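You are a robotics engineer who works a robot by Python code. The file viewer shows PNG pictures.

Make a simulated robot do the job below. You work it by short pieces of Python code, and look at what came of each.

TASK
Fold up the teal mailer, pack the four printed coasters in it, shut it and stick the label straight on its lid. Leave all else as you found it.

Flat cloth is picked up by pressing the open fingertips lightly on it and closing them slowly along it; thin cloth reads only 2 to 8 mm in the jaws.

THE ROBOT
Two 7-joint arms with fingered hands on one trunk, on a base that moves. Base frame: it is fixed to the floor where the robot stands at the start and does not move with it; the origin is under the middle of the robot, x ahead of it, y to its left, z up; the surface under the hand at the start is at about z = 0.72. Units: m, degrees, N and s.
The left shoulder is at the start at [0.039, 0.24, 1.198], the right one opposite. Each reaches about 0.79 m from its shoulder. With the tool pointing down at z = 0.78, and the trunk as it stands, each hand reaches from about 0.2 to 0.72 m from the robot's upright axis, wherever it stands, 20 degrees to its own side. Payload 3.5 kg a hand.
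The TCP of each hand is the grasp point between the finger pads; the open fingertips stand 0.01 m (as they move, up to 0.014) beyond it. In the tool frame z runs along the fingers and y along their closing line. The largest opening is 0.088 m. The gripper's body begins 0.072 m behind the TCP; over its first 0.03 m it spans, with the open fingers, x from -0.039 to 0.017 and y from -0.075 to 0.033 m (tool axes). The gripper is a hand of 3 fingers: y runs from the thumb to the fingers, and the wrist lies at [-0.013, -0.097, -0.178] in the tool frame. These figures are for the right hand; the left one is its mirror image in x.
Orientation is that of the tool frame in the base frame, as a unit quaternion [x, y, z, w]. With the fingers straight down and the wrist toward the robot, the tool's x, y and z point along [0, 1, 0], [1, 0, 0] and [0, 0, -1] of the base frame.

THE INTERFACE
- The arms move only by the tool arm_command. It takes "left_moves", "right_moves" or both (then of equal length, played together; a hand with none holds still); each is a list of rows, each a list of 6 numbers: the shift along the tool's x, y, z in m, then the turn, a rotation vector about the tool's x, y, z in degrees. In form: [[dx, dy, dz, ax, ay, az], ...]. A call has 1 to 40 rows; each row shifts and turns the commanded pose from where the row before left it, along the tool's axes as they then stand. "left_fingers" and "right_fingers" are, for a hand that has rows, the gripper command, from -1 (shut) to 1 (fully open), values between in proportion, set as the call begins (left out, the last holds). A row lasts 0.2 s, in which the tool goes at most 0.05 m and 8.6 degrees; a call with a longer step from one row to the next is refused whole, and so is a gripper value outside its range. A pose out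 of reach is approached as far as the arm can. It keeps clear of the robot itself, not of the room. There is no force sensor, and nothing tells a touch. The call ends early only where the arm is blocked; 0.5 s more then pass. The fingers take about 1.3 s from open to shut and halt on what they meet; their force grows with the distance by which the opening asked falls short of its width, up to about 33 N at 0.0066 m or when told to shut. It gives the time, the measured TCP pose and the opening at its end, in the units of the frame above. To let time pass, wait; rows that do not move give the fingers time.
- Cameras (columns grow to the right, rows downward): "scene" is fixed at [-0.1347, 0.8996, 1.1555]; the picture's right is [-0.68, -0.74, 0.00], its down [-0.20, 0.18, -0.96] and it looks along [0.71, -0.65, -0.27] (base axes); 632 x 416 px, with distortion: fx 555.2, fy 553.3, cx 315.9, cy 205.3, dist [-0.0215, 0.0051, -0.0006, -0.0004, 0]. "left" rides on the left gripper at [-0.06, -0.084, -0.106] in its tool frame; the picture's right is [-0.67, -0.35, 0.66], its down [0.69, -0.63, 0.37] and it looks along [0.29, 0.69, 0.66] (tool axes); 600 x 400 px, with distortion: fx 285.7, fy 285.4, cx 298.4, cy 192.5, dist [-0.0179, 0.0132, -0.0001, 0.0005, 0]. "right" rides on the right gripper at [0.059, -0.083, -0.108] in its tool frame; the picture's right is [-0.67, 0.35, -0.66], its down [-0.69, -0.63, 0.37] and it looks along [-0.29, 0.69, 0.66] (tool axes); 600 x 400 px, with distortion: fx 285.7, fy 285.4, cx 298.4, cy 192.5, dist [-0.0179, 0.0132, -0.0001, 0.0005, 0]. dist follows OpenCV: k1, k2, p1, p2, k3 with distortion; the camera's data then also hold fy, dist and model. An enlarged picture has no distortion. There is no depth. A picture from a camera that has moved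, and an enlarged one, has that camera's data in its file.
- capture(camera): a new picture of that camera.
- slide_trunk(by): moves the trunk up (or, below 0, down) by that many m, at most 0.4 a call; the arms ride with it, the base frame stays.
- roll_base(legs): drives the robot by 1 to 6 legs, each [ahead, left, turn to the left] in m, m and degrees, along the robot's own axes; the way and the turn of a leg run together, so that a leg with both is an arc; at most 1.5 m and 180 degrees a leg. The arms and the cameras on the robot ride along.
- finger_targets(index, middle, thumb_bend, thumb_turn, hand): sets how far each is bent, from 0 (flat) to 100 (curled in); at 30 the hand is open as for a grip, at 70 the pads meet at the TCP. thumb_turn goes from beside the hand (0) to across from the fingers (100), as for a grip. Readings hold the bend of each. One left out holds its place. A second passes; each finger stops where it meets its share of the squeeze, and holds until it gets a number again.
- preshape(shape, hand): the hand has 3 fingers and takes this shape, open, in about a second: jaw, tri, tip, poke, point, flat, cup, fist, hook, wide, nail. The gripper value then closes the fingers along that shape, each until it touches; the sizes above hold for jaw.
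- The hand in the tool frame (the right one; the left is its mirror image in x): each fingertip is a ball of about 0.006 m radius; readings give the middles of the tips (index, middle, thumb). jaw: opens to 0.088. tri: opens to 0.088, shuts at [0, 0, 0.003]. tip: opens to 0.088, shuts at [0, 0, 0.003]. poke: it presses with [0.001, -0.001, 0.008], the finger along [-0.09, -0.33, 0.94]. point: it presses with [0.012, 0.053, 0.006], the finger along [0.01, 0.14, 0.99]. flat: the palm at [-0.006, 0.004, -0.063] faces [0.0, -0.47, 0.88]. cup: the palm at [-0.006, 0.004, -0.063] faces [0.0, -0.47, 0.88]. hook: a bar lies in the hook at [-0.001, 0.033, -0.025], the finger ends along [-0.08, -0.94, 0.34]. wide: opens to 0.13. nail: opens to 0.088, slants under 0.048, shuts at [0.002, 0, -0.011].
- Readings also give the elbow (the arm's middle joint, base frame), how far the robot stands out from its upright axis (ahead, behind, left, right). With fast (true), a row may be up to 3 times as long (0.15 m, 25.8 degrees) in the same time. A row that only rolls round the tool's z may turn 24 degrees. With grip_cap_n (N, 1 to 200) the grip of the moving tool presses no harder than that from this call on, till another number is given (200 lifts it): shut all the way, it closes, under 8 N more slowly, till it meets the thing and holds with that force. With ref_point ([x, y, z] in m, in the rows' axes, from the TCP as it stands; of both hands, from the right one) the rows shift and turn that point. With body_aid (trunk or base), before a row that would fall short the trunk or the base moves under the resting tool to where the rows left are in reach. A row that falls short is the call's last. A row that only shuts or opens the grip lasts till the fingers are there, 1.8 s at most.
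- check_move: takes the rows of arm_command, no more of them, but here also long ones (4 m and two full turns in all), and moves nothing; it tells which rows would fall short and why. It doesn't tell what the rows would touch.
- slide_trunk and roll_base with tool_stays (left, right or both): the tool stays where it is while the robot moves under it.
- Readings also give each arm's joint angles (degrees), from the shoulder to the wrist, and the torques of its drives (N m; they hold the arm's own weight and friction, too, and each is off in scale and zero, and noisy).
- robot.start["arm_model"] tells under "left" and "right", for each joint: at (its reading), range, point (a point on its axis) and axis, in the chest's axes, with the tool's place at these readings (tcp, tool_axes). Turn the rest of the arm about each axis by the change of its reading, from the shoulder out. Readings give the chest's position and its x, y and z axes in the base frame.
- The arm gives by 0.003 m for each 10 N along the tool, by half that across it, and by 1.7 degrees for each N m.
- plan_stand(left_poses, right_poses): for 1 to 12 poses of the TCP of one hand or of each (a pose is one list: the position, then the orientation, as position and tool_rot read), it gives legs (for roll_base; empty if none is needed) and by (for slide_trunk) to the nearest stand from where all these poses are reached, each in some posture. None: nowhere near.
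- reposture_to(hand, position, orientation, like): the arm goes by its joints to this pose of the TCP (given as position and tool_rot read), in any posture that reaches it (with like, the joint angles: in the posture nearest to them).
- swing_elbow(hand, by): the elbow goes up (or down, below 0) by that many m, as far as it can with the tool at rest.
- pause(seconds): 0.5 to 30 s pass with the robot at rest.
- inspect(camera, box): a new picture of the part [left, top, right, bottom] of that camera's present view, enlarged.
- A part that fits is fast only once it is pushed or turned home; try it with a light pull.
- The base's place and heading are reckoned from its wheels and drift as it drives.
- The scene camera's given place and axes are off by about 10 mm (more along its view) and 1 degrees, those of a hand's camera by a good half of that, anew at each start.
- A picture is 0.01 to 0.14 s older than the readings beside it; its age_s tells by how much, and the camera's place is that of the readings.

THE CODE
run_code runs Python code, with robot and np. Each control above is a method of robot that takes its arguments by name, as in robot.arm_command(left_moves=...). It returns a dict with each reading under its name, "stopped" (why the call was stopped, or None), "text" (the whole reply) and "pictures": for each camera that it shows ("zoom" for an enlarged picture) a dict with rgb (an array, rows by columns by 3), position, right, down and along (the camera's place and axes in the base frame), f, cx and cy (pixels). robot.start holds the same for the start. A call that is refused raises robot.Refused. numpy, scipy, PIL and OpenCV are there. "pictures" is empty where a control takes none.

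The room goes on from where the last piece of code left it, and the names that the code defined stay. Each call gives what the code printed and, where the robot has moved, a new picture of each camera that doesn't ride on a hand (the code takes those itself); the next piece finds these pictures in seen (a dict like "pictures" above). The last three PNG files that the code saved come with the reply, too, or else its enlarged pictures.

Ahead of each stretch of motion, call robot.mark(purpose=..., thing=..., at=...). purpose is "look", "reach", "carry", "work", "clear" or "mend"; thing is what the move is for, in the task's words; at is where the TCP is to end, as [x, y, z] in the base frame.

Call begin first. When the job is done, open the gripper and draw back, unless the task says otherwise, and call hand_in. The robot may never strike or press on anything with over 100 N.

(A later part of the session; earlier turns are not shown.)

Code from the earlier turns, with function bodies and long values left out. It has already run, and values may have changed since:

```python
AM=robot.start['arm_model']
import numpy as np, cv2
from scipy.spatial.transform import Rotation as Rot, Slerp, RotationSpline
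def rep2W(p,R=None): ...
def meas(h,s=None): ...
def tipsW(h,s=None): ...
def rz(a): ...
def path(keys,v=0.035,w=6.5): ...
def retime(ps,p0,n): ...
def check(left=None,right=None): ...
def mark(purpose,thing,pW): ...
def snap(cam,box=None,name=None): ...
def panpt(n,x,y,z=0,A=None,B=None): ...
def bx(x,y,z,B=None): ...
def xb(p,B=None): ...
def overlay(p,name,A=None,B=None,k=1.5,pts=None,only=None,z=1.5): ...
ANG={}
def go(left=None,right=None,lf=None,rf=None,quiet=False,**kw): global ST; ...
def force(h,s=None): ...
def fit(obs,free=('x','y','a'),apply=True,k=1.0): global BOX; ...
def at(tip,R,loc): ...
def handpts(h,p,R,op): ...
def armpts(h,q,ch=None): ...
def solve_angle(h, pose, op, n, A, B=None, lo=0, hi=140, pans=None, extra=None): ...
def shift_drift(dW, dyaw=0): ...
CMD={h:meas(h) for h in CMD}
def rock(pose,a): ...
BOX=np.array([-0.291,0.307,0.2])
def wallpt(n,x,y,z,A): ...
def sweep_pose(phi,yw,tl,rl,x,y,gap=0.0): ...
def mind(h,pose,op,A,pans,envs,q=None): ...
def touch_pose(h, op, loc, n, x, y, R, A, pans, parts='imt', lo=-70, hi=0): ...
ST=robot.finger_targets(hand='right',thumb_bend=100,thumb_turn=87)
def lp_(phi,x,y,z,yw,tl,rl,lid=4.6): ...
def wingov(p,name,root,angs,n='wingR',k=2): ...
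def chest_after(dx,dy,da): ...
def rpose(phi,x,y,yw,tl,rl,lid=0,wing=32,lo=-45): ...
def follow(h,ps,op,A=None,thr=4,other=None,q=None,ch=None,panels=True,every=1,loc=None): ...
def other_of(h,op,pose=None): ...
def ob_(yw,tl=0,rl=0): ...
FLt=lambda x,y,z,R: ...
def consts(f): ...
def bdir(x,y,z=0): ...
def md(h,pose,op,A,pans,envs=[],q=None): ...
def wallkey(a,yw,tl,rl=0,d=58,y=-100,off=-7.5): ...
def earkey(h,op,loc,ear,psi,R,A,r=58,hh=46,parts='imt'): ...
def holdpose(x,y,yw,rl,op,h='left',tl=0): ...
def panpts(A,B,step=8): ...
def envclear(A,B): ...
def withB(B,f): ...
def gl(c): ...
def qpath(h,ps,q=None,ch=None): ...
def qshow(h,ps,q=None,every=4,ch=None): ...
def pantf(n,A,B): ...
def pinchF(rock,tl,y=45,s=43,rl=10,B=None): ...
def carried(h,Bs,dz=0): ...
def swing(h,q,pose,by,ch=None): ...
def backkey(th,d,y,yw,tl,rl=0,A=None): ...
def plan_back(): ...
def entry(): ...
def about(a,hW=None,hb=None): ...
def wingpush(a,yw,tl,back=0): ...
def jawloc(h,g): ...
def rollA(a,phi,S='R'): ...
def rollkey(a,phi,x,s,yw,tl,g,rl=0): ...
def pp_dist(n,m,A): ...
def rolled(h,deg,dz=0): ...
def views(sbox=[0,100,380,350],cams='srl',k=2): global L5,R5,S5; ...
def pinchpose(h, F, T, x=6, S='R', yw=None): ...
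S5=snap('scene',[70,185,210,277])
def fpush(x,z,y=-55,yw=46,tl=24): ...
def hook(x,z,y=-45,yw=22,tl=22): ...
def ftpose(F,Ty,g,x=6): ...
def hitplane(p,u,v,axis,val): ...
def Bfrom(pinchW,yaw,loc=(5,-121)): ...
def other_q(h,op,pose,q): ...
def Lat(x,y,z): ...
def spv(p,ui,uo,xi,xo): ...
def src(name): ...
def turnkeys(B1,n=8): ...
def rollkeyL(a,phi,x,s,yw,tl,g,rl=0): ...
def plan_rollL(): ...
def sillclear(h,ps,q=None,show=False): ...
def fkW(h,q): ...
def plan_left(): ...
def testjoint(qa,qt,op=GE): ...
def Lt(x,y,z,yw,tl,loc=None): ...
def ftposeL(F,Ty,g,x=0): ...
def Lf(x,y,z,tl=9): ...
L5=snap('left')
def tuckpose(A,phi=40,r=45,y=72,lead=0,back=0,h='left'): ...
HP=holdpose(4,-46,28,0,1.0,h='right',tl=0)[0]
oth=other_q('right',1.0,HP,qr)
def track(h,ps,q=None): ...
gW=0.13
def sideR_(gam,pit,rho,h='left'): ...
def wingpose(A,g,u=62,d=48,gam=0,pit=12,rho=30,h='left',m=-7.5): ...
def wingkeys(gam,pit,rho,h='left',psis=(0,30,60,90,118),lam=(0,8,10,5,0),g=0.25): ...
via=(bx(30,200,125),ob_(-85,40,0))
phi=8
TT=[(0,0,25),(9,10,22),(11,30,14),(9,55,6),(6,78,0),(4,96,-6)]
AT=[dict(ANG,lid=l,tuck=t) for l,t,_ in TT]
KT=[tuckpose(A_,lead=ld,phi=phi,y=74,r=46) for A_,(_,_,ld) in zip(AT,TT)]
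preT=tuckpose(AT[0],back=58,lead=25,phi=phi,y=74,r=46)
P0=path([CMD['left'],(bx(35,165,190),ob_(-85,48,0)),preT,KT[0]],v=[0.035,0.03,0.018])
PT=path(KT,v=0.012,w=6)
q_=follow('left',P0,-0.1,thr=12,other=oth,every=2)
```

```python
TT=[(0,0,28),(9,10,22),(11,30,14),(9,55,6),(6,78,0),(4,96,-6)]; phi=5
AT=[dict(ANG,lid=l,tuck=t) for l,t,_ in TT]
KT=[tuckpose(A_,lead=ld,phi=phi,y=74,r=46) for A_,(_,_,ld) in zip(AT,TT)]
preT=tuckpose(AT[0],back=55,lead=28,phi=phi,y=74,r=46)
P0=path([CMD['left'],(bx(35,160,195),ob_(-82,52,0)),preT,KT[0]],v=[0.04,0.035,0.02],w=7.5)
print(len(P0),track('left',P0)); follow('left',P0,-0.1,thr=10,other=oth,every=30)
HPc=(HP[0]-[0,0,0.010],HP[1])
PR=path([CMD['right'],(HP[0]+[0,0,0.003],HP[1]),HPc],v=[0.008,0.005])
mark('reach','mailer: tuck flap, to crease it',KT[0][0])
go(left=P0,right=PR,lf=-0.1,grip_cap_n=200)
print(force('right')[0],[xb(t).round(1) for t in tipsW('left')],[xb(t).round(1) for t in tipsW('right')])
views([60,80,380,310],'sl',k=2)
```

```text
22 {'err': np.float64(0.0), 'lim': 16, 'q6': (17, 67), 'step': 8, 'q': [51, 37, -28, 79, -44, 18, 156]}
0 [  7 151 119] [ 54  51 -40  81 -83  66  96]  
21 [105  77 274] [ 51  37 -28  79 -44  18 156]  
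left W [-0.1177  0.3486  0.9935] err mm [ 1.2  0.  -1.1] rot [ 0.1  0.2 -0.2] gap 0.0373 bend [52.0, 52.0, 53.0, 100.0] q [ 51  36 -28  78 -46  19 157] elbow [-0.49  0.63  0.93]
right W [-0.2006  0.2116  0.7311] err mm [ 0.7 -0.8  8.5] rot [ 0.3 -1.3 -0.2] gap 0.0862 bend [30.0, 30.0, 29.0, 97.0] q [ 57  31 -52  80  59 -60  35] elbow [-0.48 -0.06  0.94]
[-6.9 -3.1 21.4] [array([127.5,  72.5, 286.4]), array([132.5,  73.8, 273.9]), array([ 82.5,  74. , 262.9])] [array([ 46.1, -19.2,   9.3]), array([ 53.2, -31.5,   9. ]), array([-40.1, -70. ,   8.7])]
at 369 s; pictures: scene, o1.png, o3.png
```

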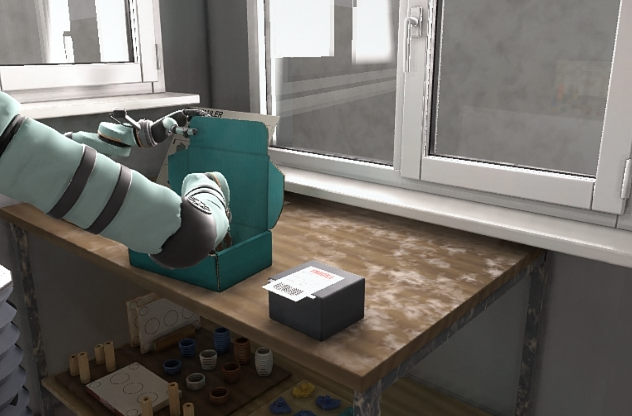

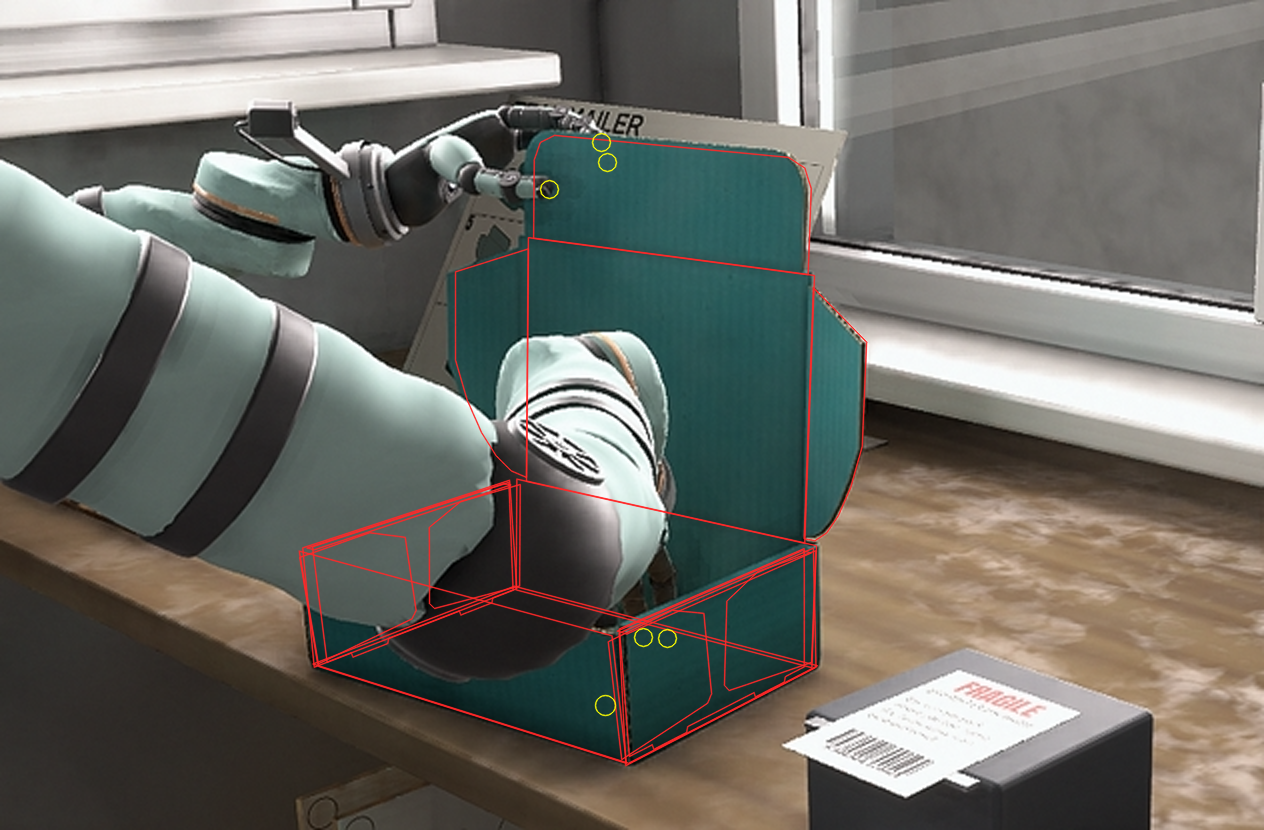

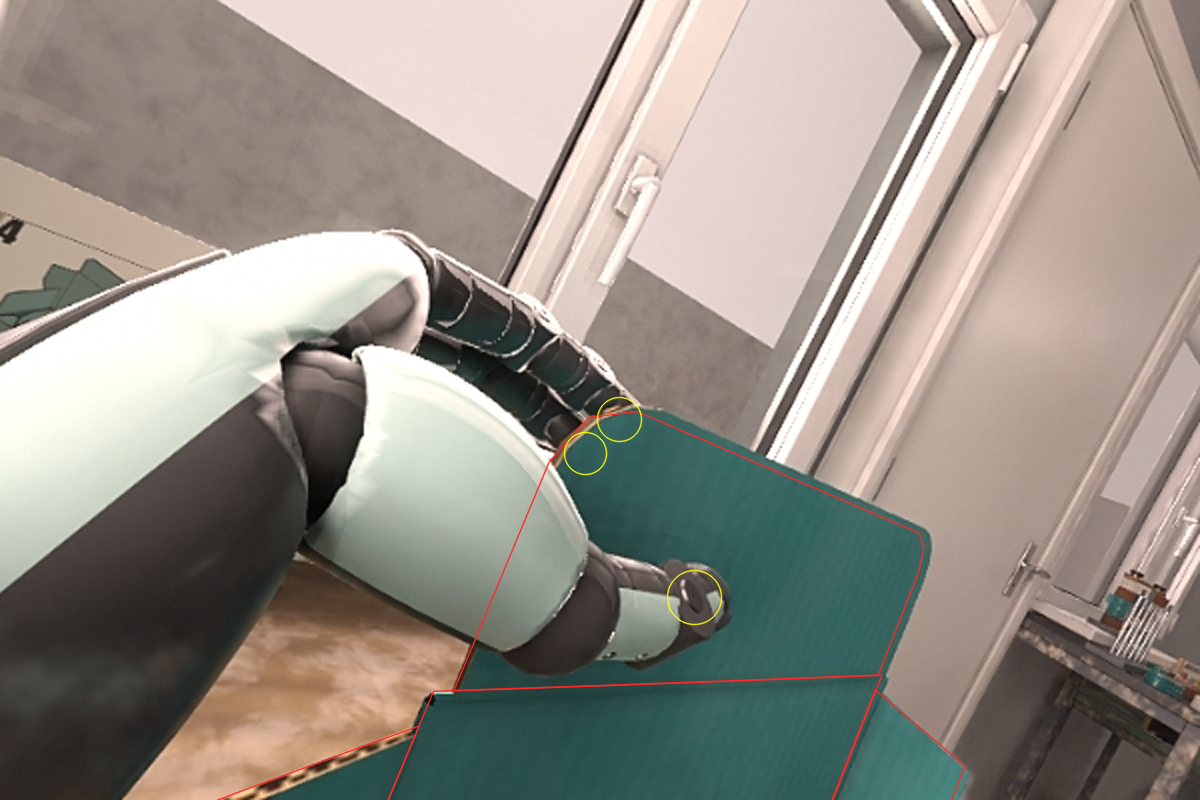

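```python
Pa=[CMD['left']]*3+path(KT[:3],v=0.012,w=6)
mark('work','mailer: crease its tuck flap',KT[-1][0])
go(left=Pa,lf=-1,grip_cap_n=25)
ANG.update(lid=11,tuck=30)
print(force('left')[0],force('right')[0],[xb(t).round(1) for t in tipsW('left')])
views([60,80,380,310],'sl',k=2)
```

```text
left W [-0.1797  0.3396  0.9865] err mm [-0.6 -0.3  0.4] rot [ 0.1 -0.   0.3] gap 0.0 bend [67.0, 73.0, 69.0, 100.0] q [ 39  22 -11  84 -51  37 116] elbow [-0.54  0.59  0.86]
right W [-0.198   0.2115  0.7301] err mm [ 3.4 -0.9  7.5] rot [ 0.3 -1.  -0.3] gap 0.0771 bend [30.0, 28.0, 38.0, 97.0] q [ 58  31 -52  79  59 -60  35] elbow [-0.47 -0.06  0.94]
[-1.5 -1.4  6.3] [-0.3  0.1 18.6] [array([ 44.5,  72.7, 274.3]), array([ 50.2,  77. , 259.3]), array([ 37. ,  75. , 264.6])]
at 374 s; pictures: scene, o1.png, o3.png
```

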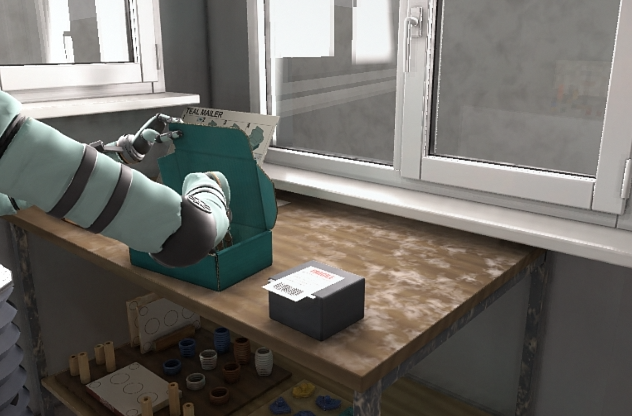

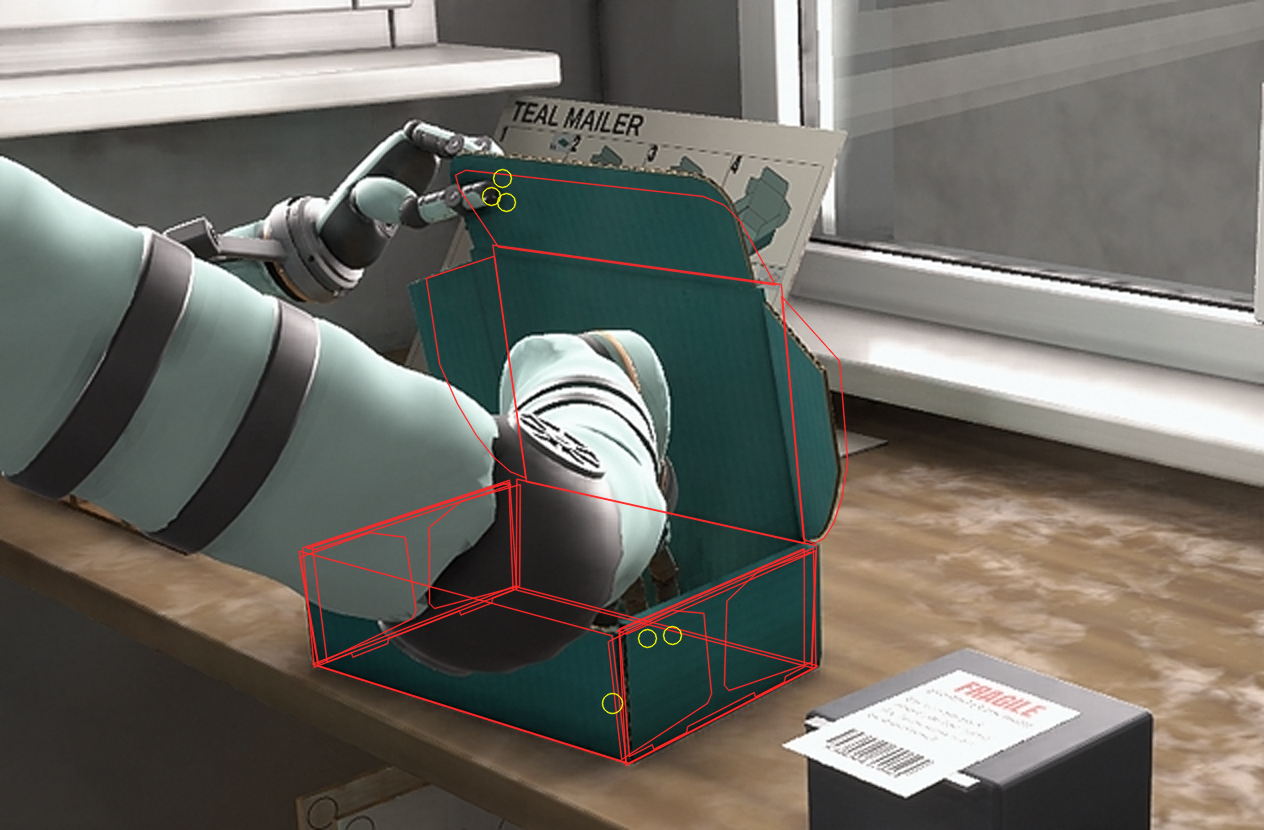

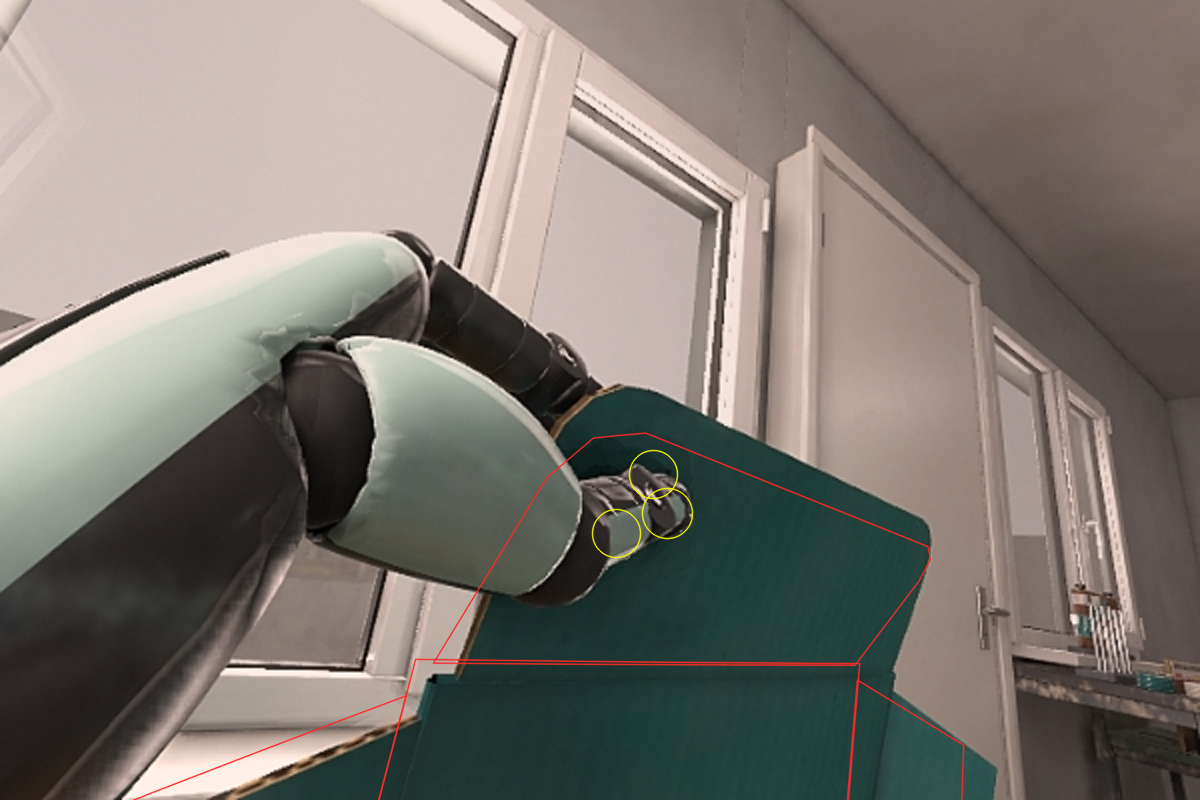

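```python
def lidfit(obs,free=('lid','tuck'),k=2):
    fit(obs,free=free,k=k)
lidfit([(L5,'lid',(307,111.5,0),(430,680)),(L5,'lid',(307,-111.5,0),(893,675)),(L5,'tuck',(371,90,0),(618,388)),(L5,'tuck',(371,-90,0),(921,520)),(S5,'lid',(307,-111.5,0),(760,290))],free=('lid','tuck'))
def inpanel(n,X,A=None):
    R,t=pantf(n,ANG if A is None else A,BOX); return (R.inv().apply(X-t)*1000).round(1)
print(inpanel('tuck',tipsW('left'))); print(ST['left_fingertips'])
overlay(L5,'o3.png',k=2)
```

```text
{'lid': 16.8, 'tuck': 5.3} res mm [[3.8, 1.4], [-0.7, 0.0], [3.4, 2.7], [-3.1, 3.3], [2.6, 1.2]]
[[356.9  72.7  -3.2]
 [340.9  77.   -4.4]
 [349.8  75.    6.7]]
[[-0.0051, 0.007, 0.0037], [0.0093, -0.0007, 0.0007], [-0.0043, -0.0052, 0.0014]]
at 374 s; pictures: o3.png
```

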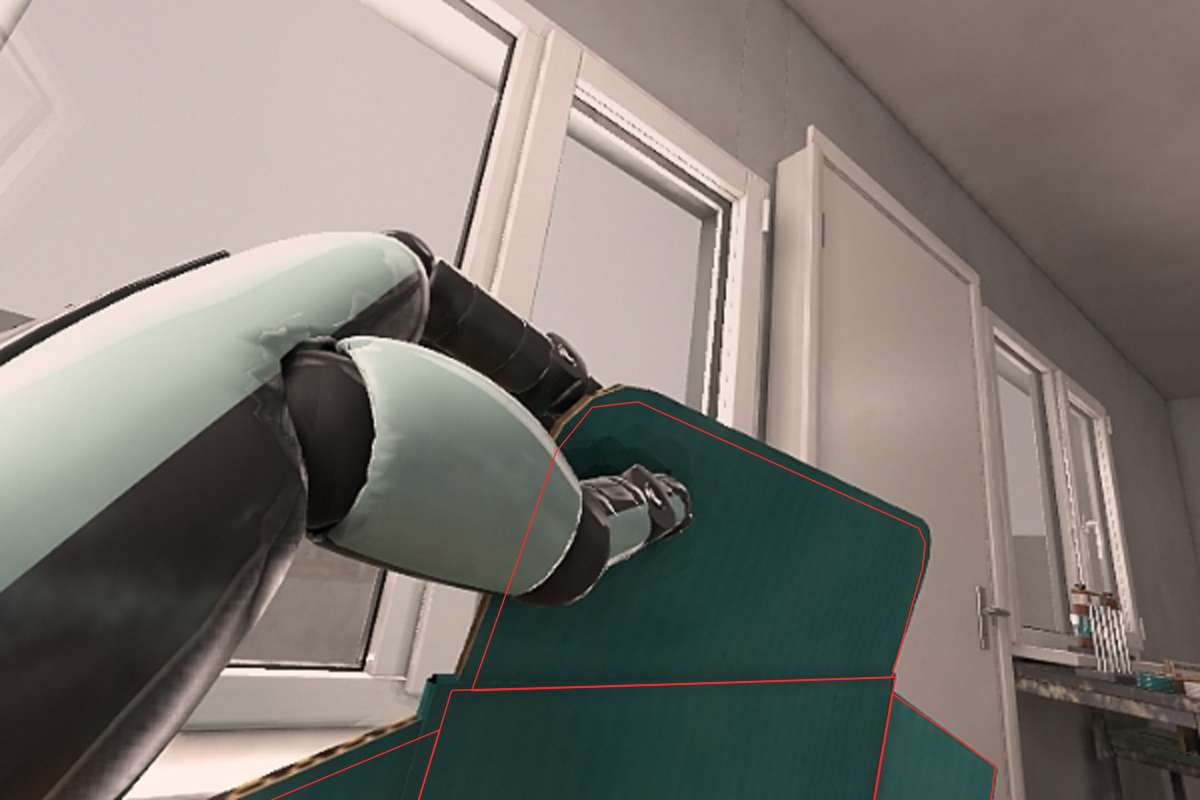

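```python
TT=[(12,38,6),(10,58,3),(7,78,-2),(4,95,-6)]
AT=[dict(ANG,lid=l,tuck=t) for l,t,_ in TT]
KT=[tuckpose(A_,lead=ld,phi=phi,y=74,r=43) for A_,(_,_,ld) in zip(AT,TT)]
print([xb(k[0]).round() for k in [CMD['left']]+KT])
Pa=path([CMD['left']]+KT[:2],v=0.006,w=6)
go(left=Pa,lf=-1,grip_cap_n=200)
ANG.update(lid=10,tuck=58)
print(force('left')[0],force('right')[0],inpanel('tuck',tipsW('left')))
views([60,80,380,310],'sl',k=2)
```

```text
[array([ 44.,  77., 265.]), array([ 38.,  77., 258.]), array([ 35.,  77., 248.]), array([ 39.,  77., 236.]), array([ 47.,  77., 226.])]
left W [-0.1904  0.3357  0.9732] err mm [-2.6 -2.9  4.5] rot [-0.4 -0.5  0. ] gap 0.0 bend [66.0, 74.0, 75.0, 96.0] q [ 40  17  -6  75 -51  57  88] elbow [-0.53  0.57  0.86]
right W [-0.2     0.2126  0.7312] err mm [1.4 0.1 8.6] rot [ 0.6 -1.5 -0. ] gap 0.0765 bend [30.0, 32.0, 38.0, 97.0] q [ 58  31 -52  79  59 -60  35] elbow [-0.47 -0.06  0.93]
[-2.7 -3.3 12.5] [-0.2  1.7 20.2] [[360.6  69.6 -10.5]
 [345.7  75.8  -0.3]
 [367.   76.   -5.6]]
at 378 s; pictures: scene, o1.png, o3.png
```

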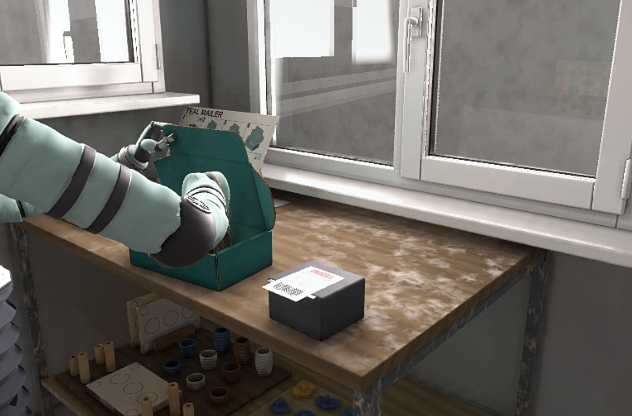

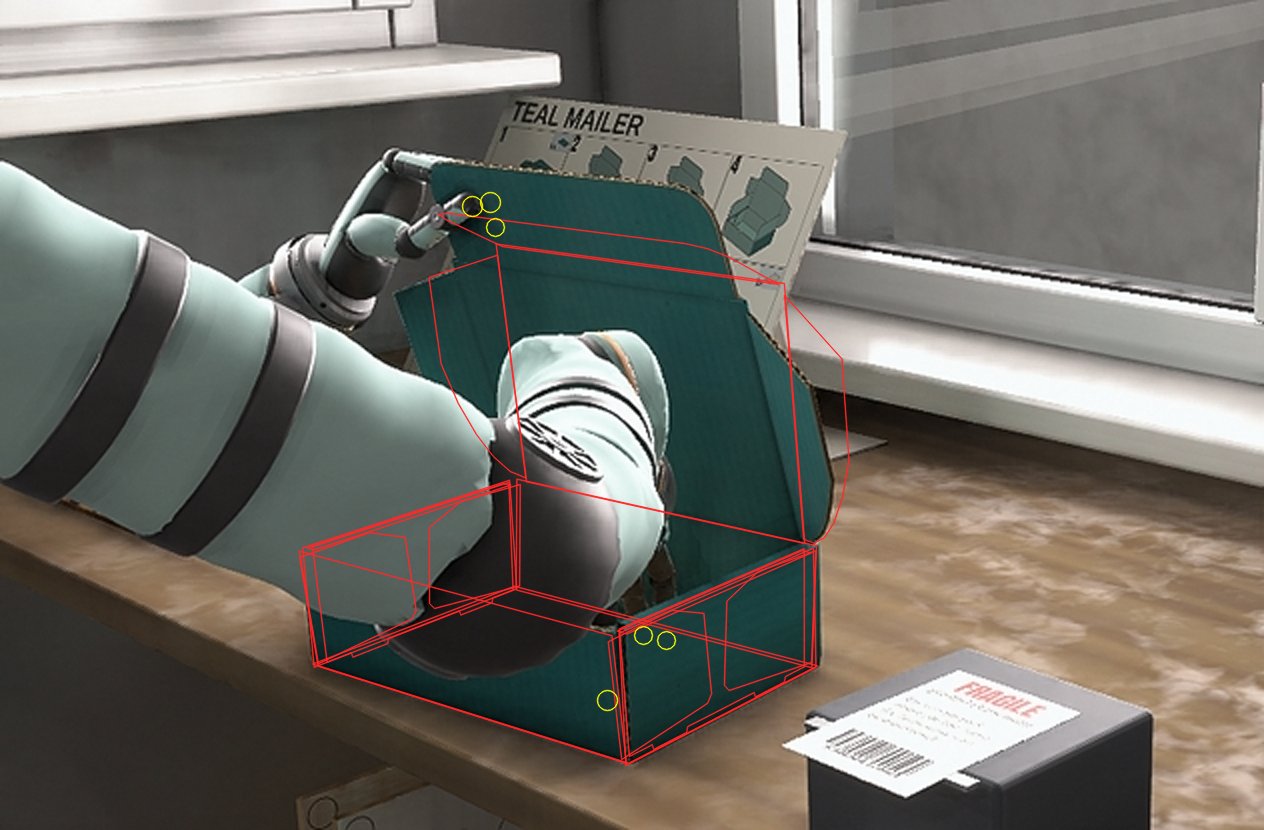

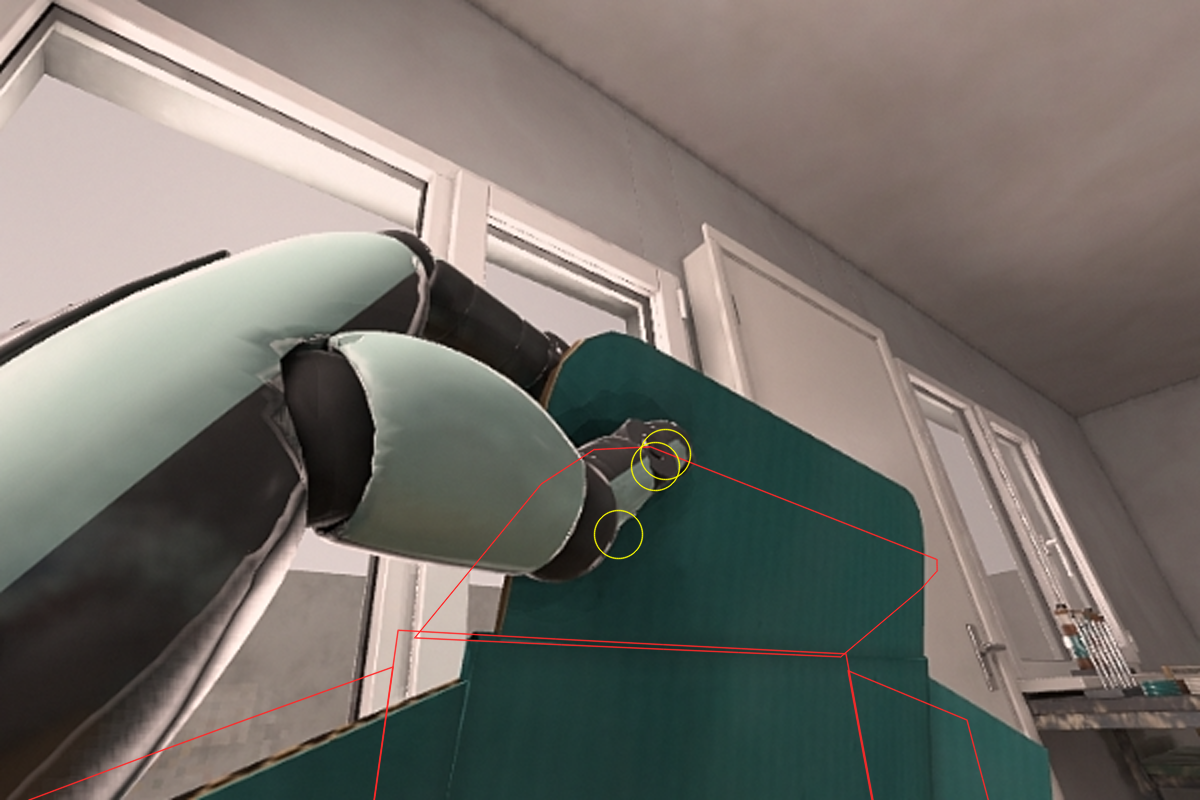

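```python
lidfit([(L5,'lid',(307,111.5,0),(472,636)),(L5,'lid',(307,-111.5,0),(927,657)),(L5,'tuck',(371,90,0),(608,335)),(L5,'tuck',(371,-90,0),(908,490)),(S5,'lid',(307,-111.5,0),(743,302))],free=('lid','tuck'))
print(ST['left_fingertips'],inpanel('tuck',tipsW('left')))
def wrR(roll,gam):
    R=Rot.from_matrix(np.c_[np.cross([1,0,0],[0,-1,0]),[1,0,0],[0,-1,0]])
    return rz(BOX[2]+gam)*Rot.from_euler('y',-roll,degrees=True)*R
def wrench(lam,tau,g,gam=15,r=50,y=72,delta=5,roll=None):
    A=dict(ANG,lid=lam,tuck=tau); H0=handpts('left',np.zeros(3),Rot.identity(),g); il=H0['i'][0][0]
    best=None
    for ro in (np.arange(55,150,1.0) if roll is None else [roll]):
        R=wrR(ro,gam); pose=at(panpt('tuck',307+r,y,-20,A),R,il); H=handpts('left',*pose,g)
        Rt,t=pantf('tuck',A,BOX); X=np.r_[H['i'][0],H['m'][0]]; rr=np.r_[H['i'][1],H['m'][1]]; Lc=Rt.inv().apply(X-t)
        ins=(Lc[:,1]<0.107)&(Lc[:,0]<0.373); gap=(-Lc[ins,2]-rr[ins]-0.0015).min()
        pose=(pose[0]+Rt.apply([0,0,gap]),R); H=handpts('left',*pose,g)
        Rl,t=pantf('lid',A,BOX); Lc=Rl.inv().apply(H['t'][0]-t); ins=Lc[:,1]<0.1115
        dt=(Lc[ins,2]-H['t'][1][ins]-0.0015).min()*1000
        if best is None or abs(dt+delta)<best[0]: best=(abs(dt+delta),pose,ro,dt,Lc[0,0]*1000-152.5)
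    return best[1],A,best[2:]
gT=0.6
WK=[wrench(12,2,gT,delta=0,r=47),wrench(10,20,gT),wrench(8,45,gT),wrench(6,70,gT),wrench(6,82,gT,delta=3),wrench(6,96,gT,roll=128)]
for w in WK: print(np.round(w[2],1),xb(w[0][0]).round())
oth=other_of('right',0.8)
follow('left',[w[0] for w in WK],gT,A=[w[1] for w in WK],thr=8,other=oth)
print(track('left',path([CMD['left']]+[w[0] for w in WK])),xb(CMD['left'][0]).round())
```

```text
{'lid': 22.9, 'tuck': 0.1} res mm [[3.0, 1.5], [-1.6, 2.1], [3.7, 3.0], [-1.8, 4.8], [1.8, 1.4]]
[[-0.0055, 0.0081, 0.0045], [0.0093, -0.0029, -0.0006], [-0.0116, 0.0037, -0.0025]] [[348.3  69.6  -3.9]
 [330.6  75.8  -7.3]
 [349.4  76.    4.1]]
[ 73.   -0.3 125.3] [ 76.  72. 237.]
[ 87.   -4.7 127.2] [ 75.  75. 242.]
[103.   -5.1 124.6] [ 69.  78. 239.]
[116.   -4.6 116.5] [ 64.  80. 228.]
[120.   -3.  108.7] [ 60.  80. 219.]
[128.   -7.9 101.4] [ 61.  82. 208.]
0 [ 76  72 237] [ 45  12  -1  61 -52  62  68]  t0-lid:-0 i13-tuck:-2 palm-wingL:-5 wrist-wingL:5
1 [ 75  75 242] [ 50  14  -1  53 -54  76  52]  t0-lid:-5 t9-wingL:5 i13-tuck:-2 palm-wingL:-3 wrist-wingL:1
2 [ 69  78 239] [ 55  17  -5  43 -59  92  32]  t0-lid:-5 t8-wingL:5 i11-tuck:0 palm-wingL:1 wrist-wingL:5
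3 [ 64  80 228] [ 60  19  -9  33 -64 105  12]  t0-lid:-5 t7-wingL:5 i11-tuck:0 palm-wingL:4 wrist-wingL:6
4 [ 60  80 219] [ 61  19 -11  30 -66 110   5]  t0-lid:-3 t7-wingL:6 i11-tuck:0 palm-wingL:6
5 [ 61  82 208] [ 70  18 -19  11 -73 126 -16] ERR 0.001 t1-lid:-6 t7-wingL:1 i11-tuck:0 palm-wingL:5
{'err': np.float64(0.001), 'lim': 8, 'q6': (60, 126), 'step': 12, 'q': [70, 18, -19, 11, -73, 126, -16]} [ 35.  77. 248.]
at 378 s; pictures: none, as the robot has not moved
```

```python
WK=[wrench(14,3,gT,delta=0,r=46,gam=24,y=76),wrench(11,20,gT,r=48,gam=24,y=76),wrench(9,45,gT,r=48,gam=24,y=76),wrench(7,70,gT,r=47,gam=24,y=75),wrench(6,82,gT,delta=3,r=46,gam=24,y=74),wrench(8,95,gT,roll=122,r=46,gam=24,y=74)]
for w in WK:
    H=handpts('left',*w[0],gT); print(np.round(w[2],1),xb(w[0][0]).round(),inpanel('tuck',H['i'][0][[0,6,12]],w[1]).tolist())
follow('left',[w[0] for w in WK],gT,A=[w[1] for w in WK],thr=8,other=oth)
print(track('left',path([CMD['left']]+[w[0] for w in WK])))
# transition: where the digits go while the jaw opens
P=retime([WK[0][0]],CMD['left'],5)
for i,p in enumerate(P):
    g=min(gT,-1+0.31*(i+1)); H=handpts('left',*p,g); A_=dict(ANG,lid=23-2*i,tuck=0); print(i,round(g,2),inpanel('tuck',np.array([H['i'][0][0],H['m'][0][0],H['t'][0][0]]),A_).tolist())
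```

```text
[ 71.   -0.2 126.8] [ 72.  75. 238.] [[353.0, 76.0, -27.1], [352.8, 87.6, -19.0], [352.0, 104.7, -8.5]]
[ 85.   -5.4 127.3] [ 74.  79. 242.] [[355.0, 76.0, -26.2], [356.0, 87.8, -18.4], [357.1, 105.3, -8.5]]
[102.   -4.8 124.9] [ 67.  83. 239.] [[355.0, 76.0, -23.4], [358.1, 88.1, -16.8], [362.1, 106.0, -8.5]]
[117.   -5.5 116.9] [ 63.  86. 228.] [[354.0, 75.0, -19.2], [358.7, 87.4, -14.3], [364.8, 105.7, -8.5]]
[119.   -3.4 108.1] [ 62.  86. 218.] [[353.0, 74.0, -16.9], [358.4, 86.5, -13.0], [365.4, 104.8, -8.5]]
[122.   -0.6  95.2] [ 54.  86. 204.] [[353.0, 74.0, -13.4], [359.1, 86.5, -11.0], [366.9, 105.0, -8.5]]
0 [ 72  75 238] [ 39   7   2  72 -52  49  71]  t0-lid:-0 i13-tuck:-2
1 [ 74  79 242] [ 43  10   2  65 -54  62  56]  t0-lid:-5 i13-tuck:-1
2 [ 67  83 239] [ 46  14   0  59 -58  76  38]  t0-lid:-5 t7-wingL:6 i11-tuck:0
3 [ 63  86 228] [ 50  17  -3  52 -63  88  21]  t0-lid:-6 t5-wingL:3 i11-tuck:1
4 [ 62  86 218] [ 51  18  -4  49 -64  91  17]  t0-lid:-3 t4-wingL:5 i11-tuck:0
5 [ 54  86 204] [ 50  18  -5  48 -65  94  12]  t0-lid:-1 t4-wingL:7 i10-tuck:1
{'err': np.float64(0.0), 'lim': 30, 'q6': (49, 93), 'step': 6, 'q': [50, 18, -5, 48, -65, 93, 12]}
0 -0.69 [[342.0, 73.3, -15.4], [333.1, 75.2, -25.9], [318.9, 73.4, -1.9]]
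1 -0.38 [[343.8, 73.5, -19.2], [335.6, 76.1, -30.2], [309.4, 72.5, 1.2]]
2 -0.07 [[346.3, 74.0, -22.6], [338.8, 77.3, -33.9], [299.8, 71.3, 3.3]]
3 0.24 [[349.3, 74.8, -25.4], [342.6, 78.8, -37.1], [290.1, 69.7, 4.4]]
4 0.55 [[352.9, 75.8, -27.7], [347.1, 80.6, -39.5], [280.4, 67.9, 4.6]]
at 378 s; pictures: none, as the robot has not moved
```

```python
WK=[wrench(14,3,gT,delta=0,r=46,gam=22,y=74),wrench(11,20,gT,r=47,gam=22,y=74),wrench(9,45,gT,r=46,gam=22,y=73),wrench(7,70,gT,r=44,gam=22,y=72),wrench(6,82,gT,delta=3,r=43,gam=22,y=71),wrench(8,95,gT,roll=122,r=42,gam=22,y=71)]
Pa=retime([WK[0][0]],CMD['left'],5)+path([w[0] for w in WK[:3]],v=0.012,w=5)
mark('mend','mailer: crease its tuck flap, now with the thumb against the lid',WK[2][0][0])
go(left=Pa,lf=gT)
ANG.update(lid=9,tuck=45)
print(force('left')[0],force('right')[0],ST['left_fingertips'])
views([60,80,380,310],'sl',k=2)
```

```text
left W [-0.1575  0.3483  0.9607] err mm [-1.6  2.3  2.9] rot [-0.2  0.3 -0.6] gap 0.0312 bend [54.0, 51.0, 52.0, 97.0] q [ 47  15  -2  58 -56  77  39] elbow [-0.51  0.55  0.88]
right W [-0.1991  0.2106  0.7314] err mm [ 2.2 -1.8  8.8] rot [ 0.5 -1.4 -0.2] gap 0.0846 bend [30.0, 29.0, 2.0, 97.0] q [ 57  31 -52  80  59 -60  35] elbow [-0.47 -0.06  0.93]
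[-5.2  4.8  6.2] [-0.4 -2.4 18.5] [[-0.0027, 0.0225, 0.0032], [0.009, 0.0265, 0.0035], [-0.0065, -0.014, 0.0015]]
at 381 s; pictures: scene, o1.png, o3.png
```

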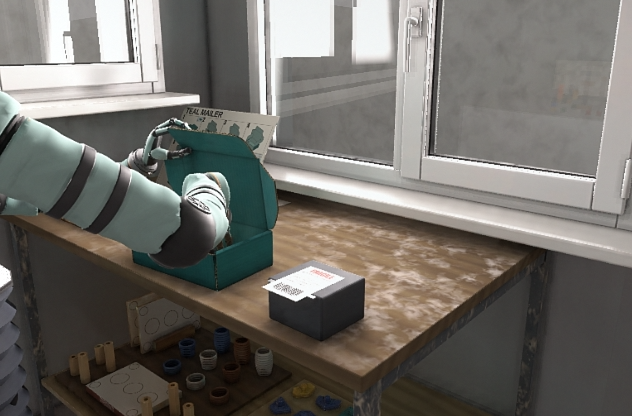

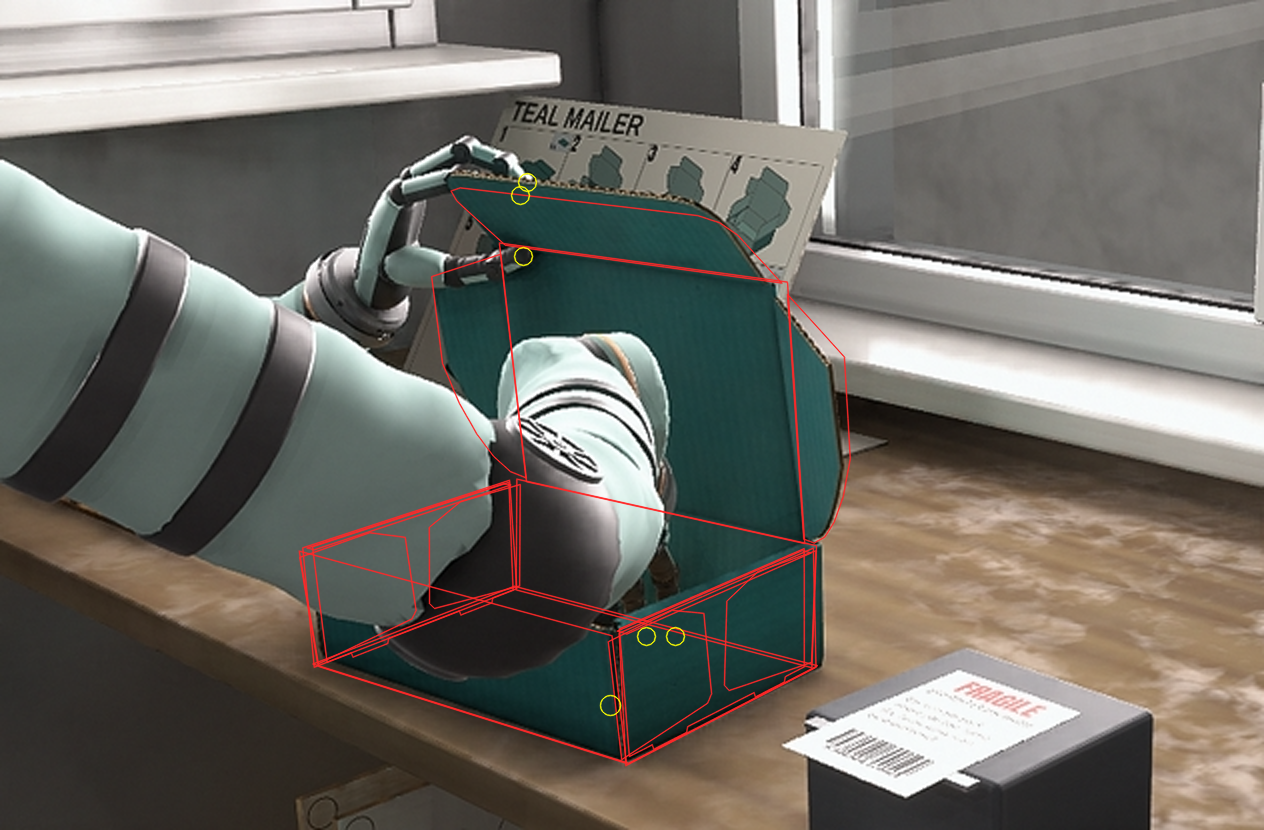

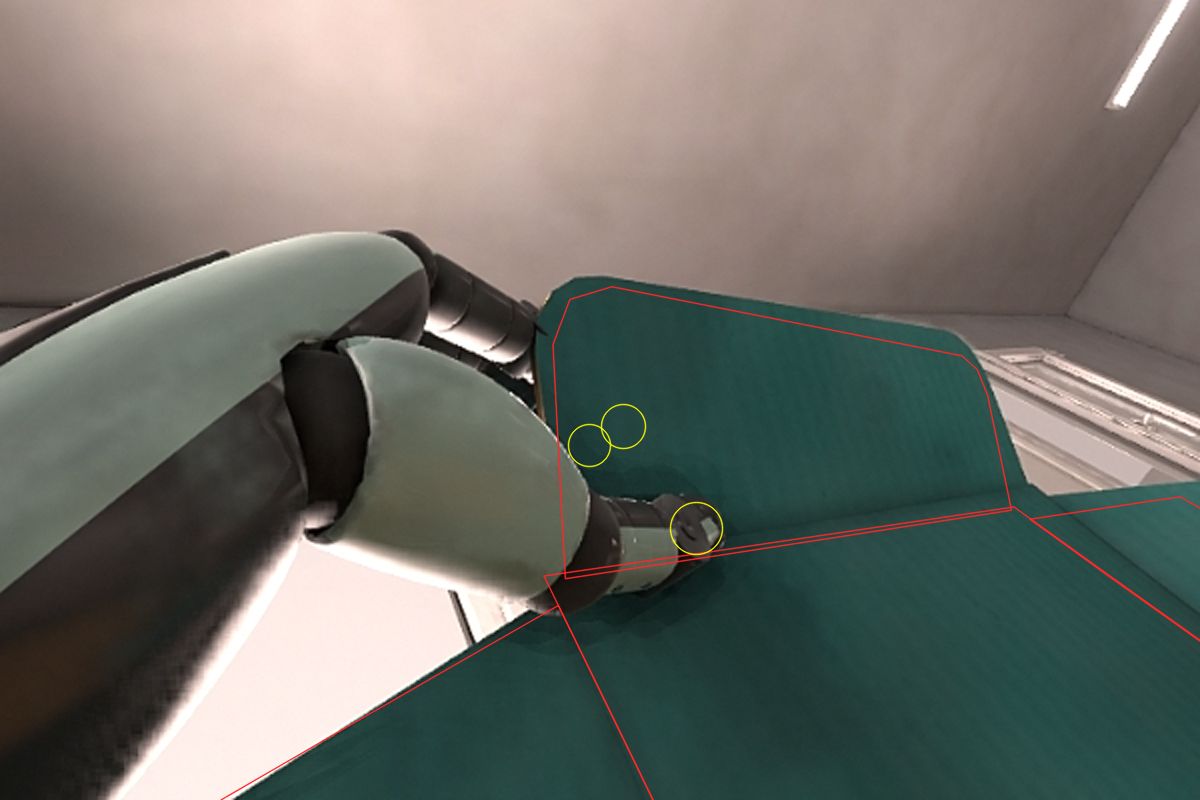

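```python
nx=wrench(8,55,gT,r=45,gam=22,y=73)[0]
go(left=[CMD['left']]*2+retime([nx],CMD['left'],2),lf=0.62)
ANG.update(lid=8,tuck=55)
print(force('left')[0],force('right')[0],ST['left_fingertips'],ST['right_fingertips'])
views([60,80,380,310],'sl',k=2)
```

```text
left W [-0.1589  0.3494  0.9552] err mm [-1.5  2.3  1.4] rot [-0.1  0.2 -0.1] gap 0.0434 bend [46.0, 46.0, 51.0, 100.0] q [ 48  16  -3  56 -58  81  33] elbow [-0.5   0.55  0.89]
right W [-0.1976  0.2107  0.7306] err mm [ 3.8 -1.8  8. ] rot [ 0.5 -1.5 -0.3] gap 0.0846 bend [30.0, 29.0, 2.0, 98.0] q [ 57  31 -52  80  58 -60  35] elbow [-0.47 -0.06  0.93]
[-3.9  2.9  7.7] [ 1.1 -4.4 20.5] [[-0.0045, 0.0318, 0.0038], [0.0101, 0.0327, 0.0021], [-0.0019, -0.0192, 0.0035]] [[0.0051, 0.0496, 0.0023], [-0.0087, 0.0509, 0.0027], [-0.0006, -0.0502, 0.0015]]
at 383 s; pictures: scene, o1.png, o3.png
```

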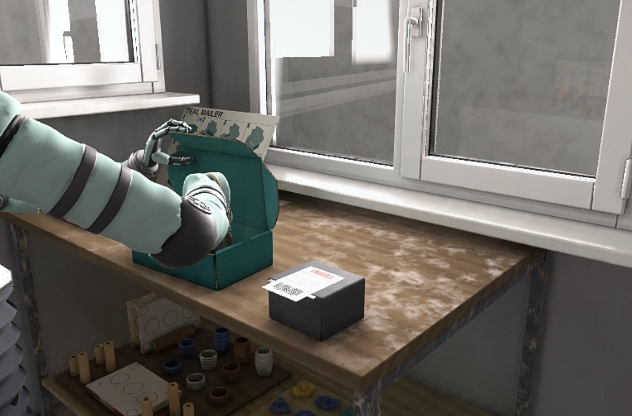

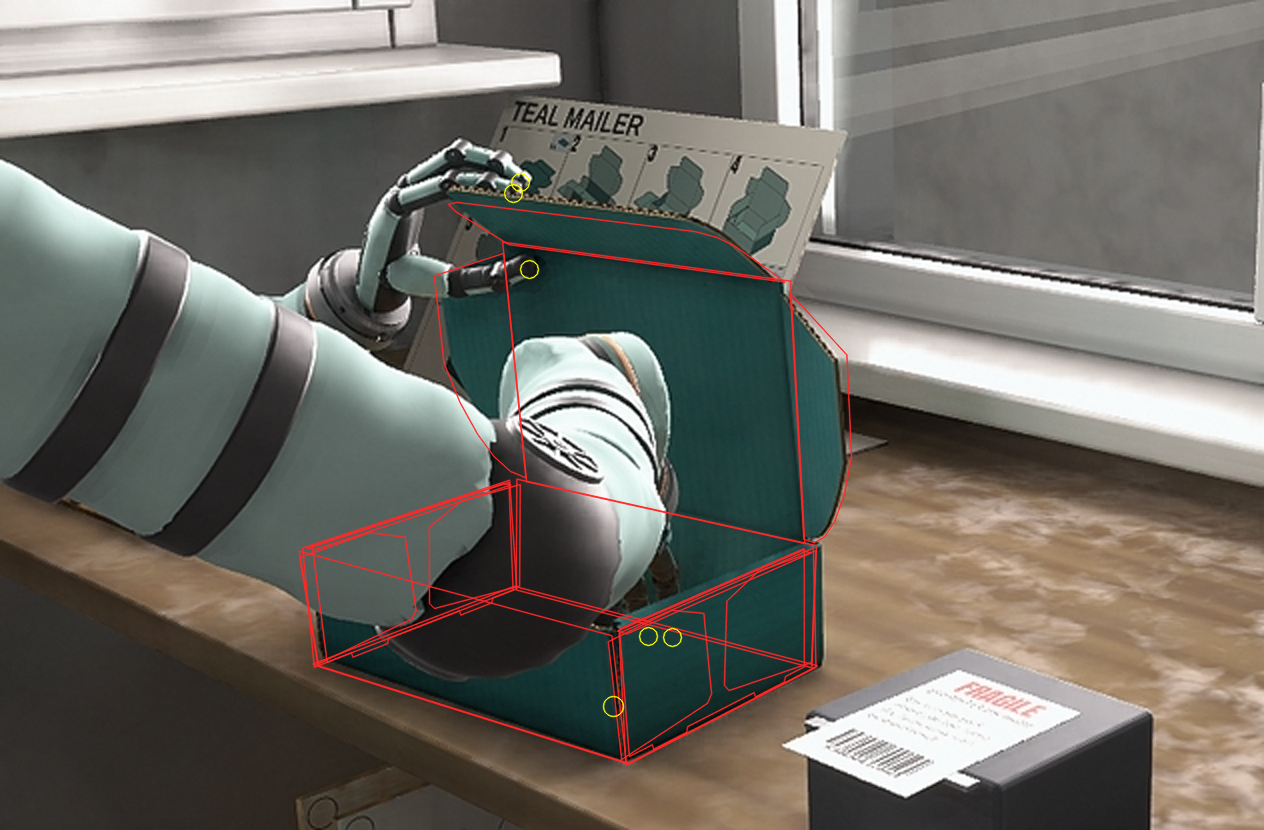

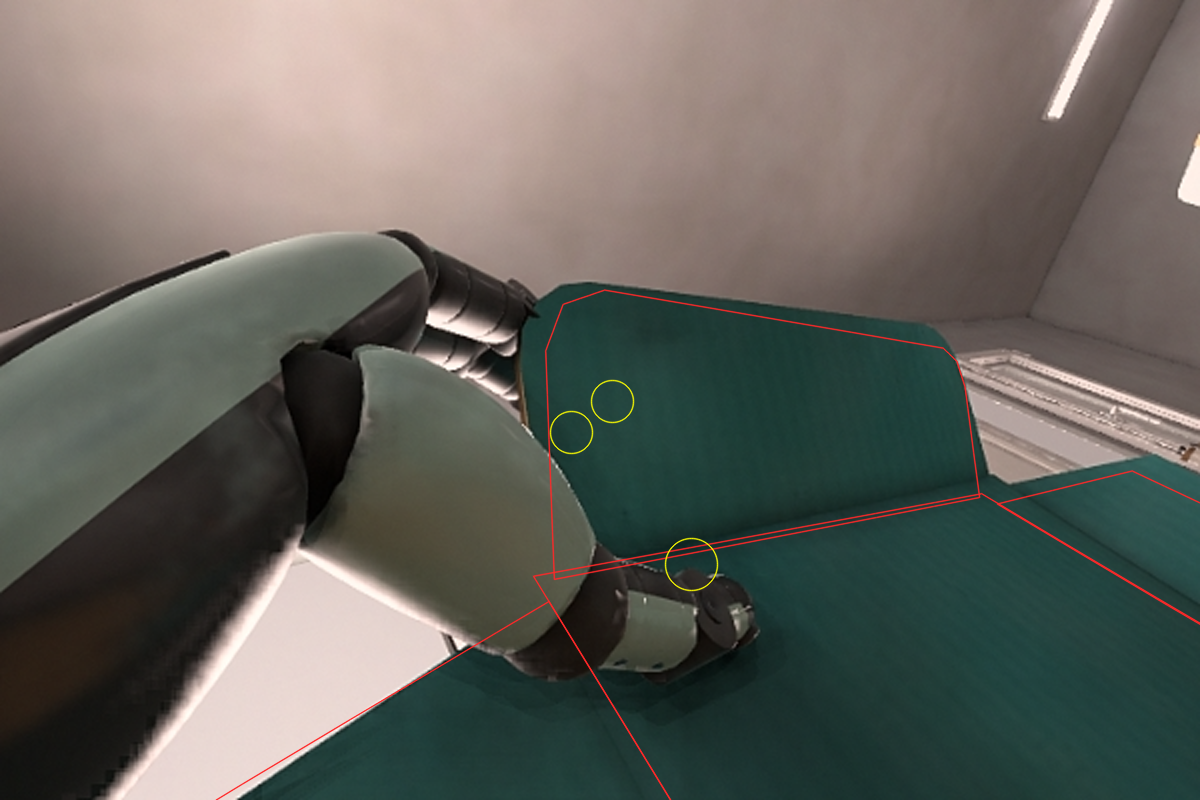

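```python
r=robot.check_move(left_moves=[[0,0,0,0,0,0]]); tt=np.array([rep2W(np.array(x)) for x in r['left fingertips at the last pose, as now bent (base frame)']]); print((CMD['left'][1].inv().apply(tt-meas('left')[0])*1000).round(1))
L5=snap('left'); S5=snap('scene',[60,80,380,310])
fit([(S5,'base',(-80,-124.5,-1),(623,762)),(S5,'base',(80,-124.5,-1),(824,664)),(S5,'base',(-80,124,-1),(318,662))],free=('x','y','a'),k=2)
lidfit([(L5,'lid',(307,-111.5,0),(1008,483)),(L5,'tuck',(371,90,0),(585,283)),(L5,'tuck',(371,-90,0),(928,325)),(S5,'lid',(307,-111.5,0),(785,283)),(S5,'tuck',(371,90,0),(455,187))],free=('lid','tuck','back'))
overlay(L5,'o3.png',k=2,pts=tt); overlay(S5,'o1.png',k=2,pts=tt)
H=handpts('left',*meas('left'),gT); print(inpanel('tuck',H['i'][0][[0,6,9,12,14]]),inpanel('lid',H['t'][0][0]))
```

```text
[[ -4.4  41.6   6.1]
 [  8.3  39.    7.2]
 [ -4.8 -37.3   6.1]]
{'x': -205.5, 'y': 262.5, 'a': 6.7} res mm [[1.5, 0.4], [-1.9, 1.6], [0.3, -1.4]]
{'lid': 22.3, 'tuck': 36.7, 'back': 78.9} res mm [[-4.3, -2.3], [-1.8, 0.4], [0.5, 4.4], [-5.5, 3.7], [-1.3, 2.2]]
[[354.3  72.6 -21.2]
 [357.   84.9 -14.7]
 [359.2  95.7  -9.9]
 [360.6 103.   -6.6]
 [362.1 116.1  -0.1]] [276.9  84.1   2.2]
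at 383 s; pictures: scene, o3.png, o1.png
```

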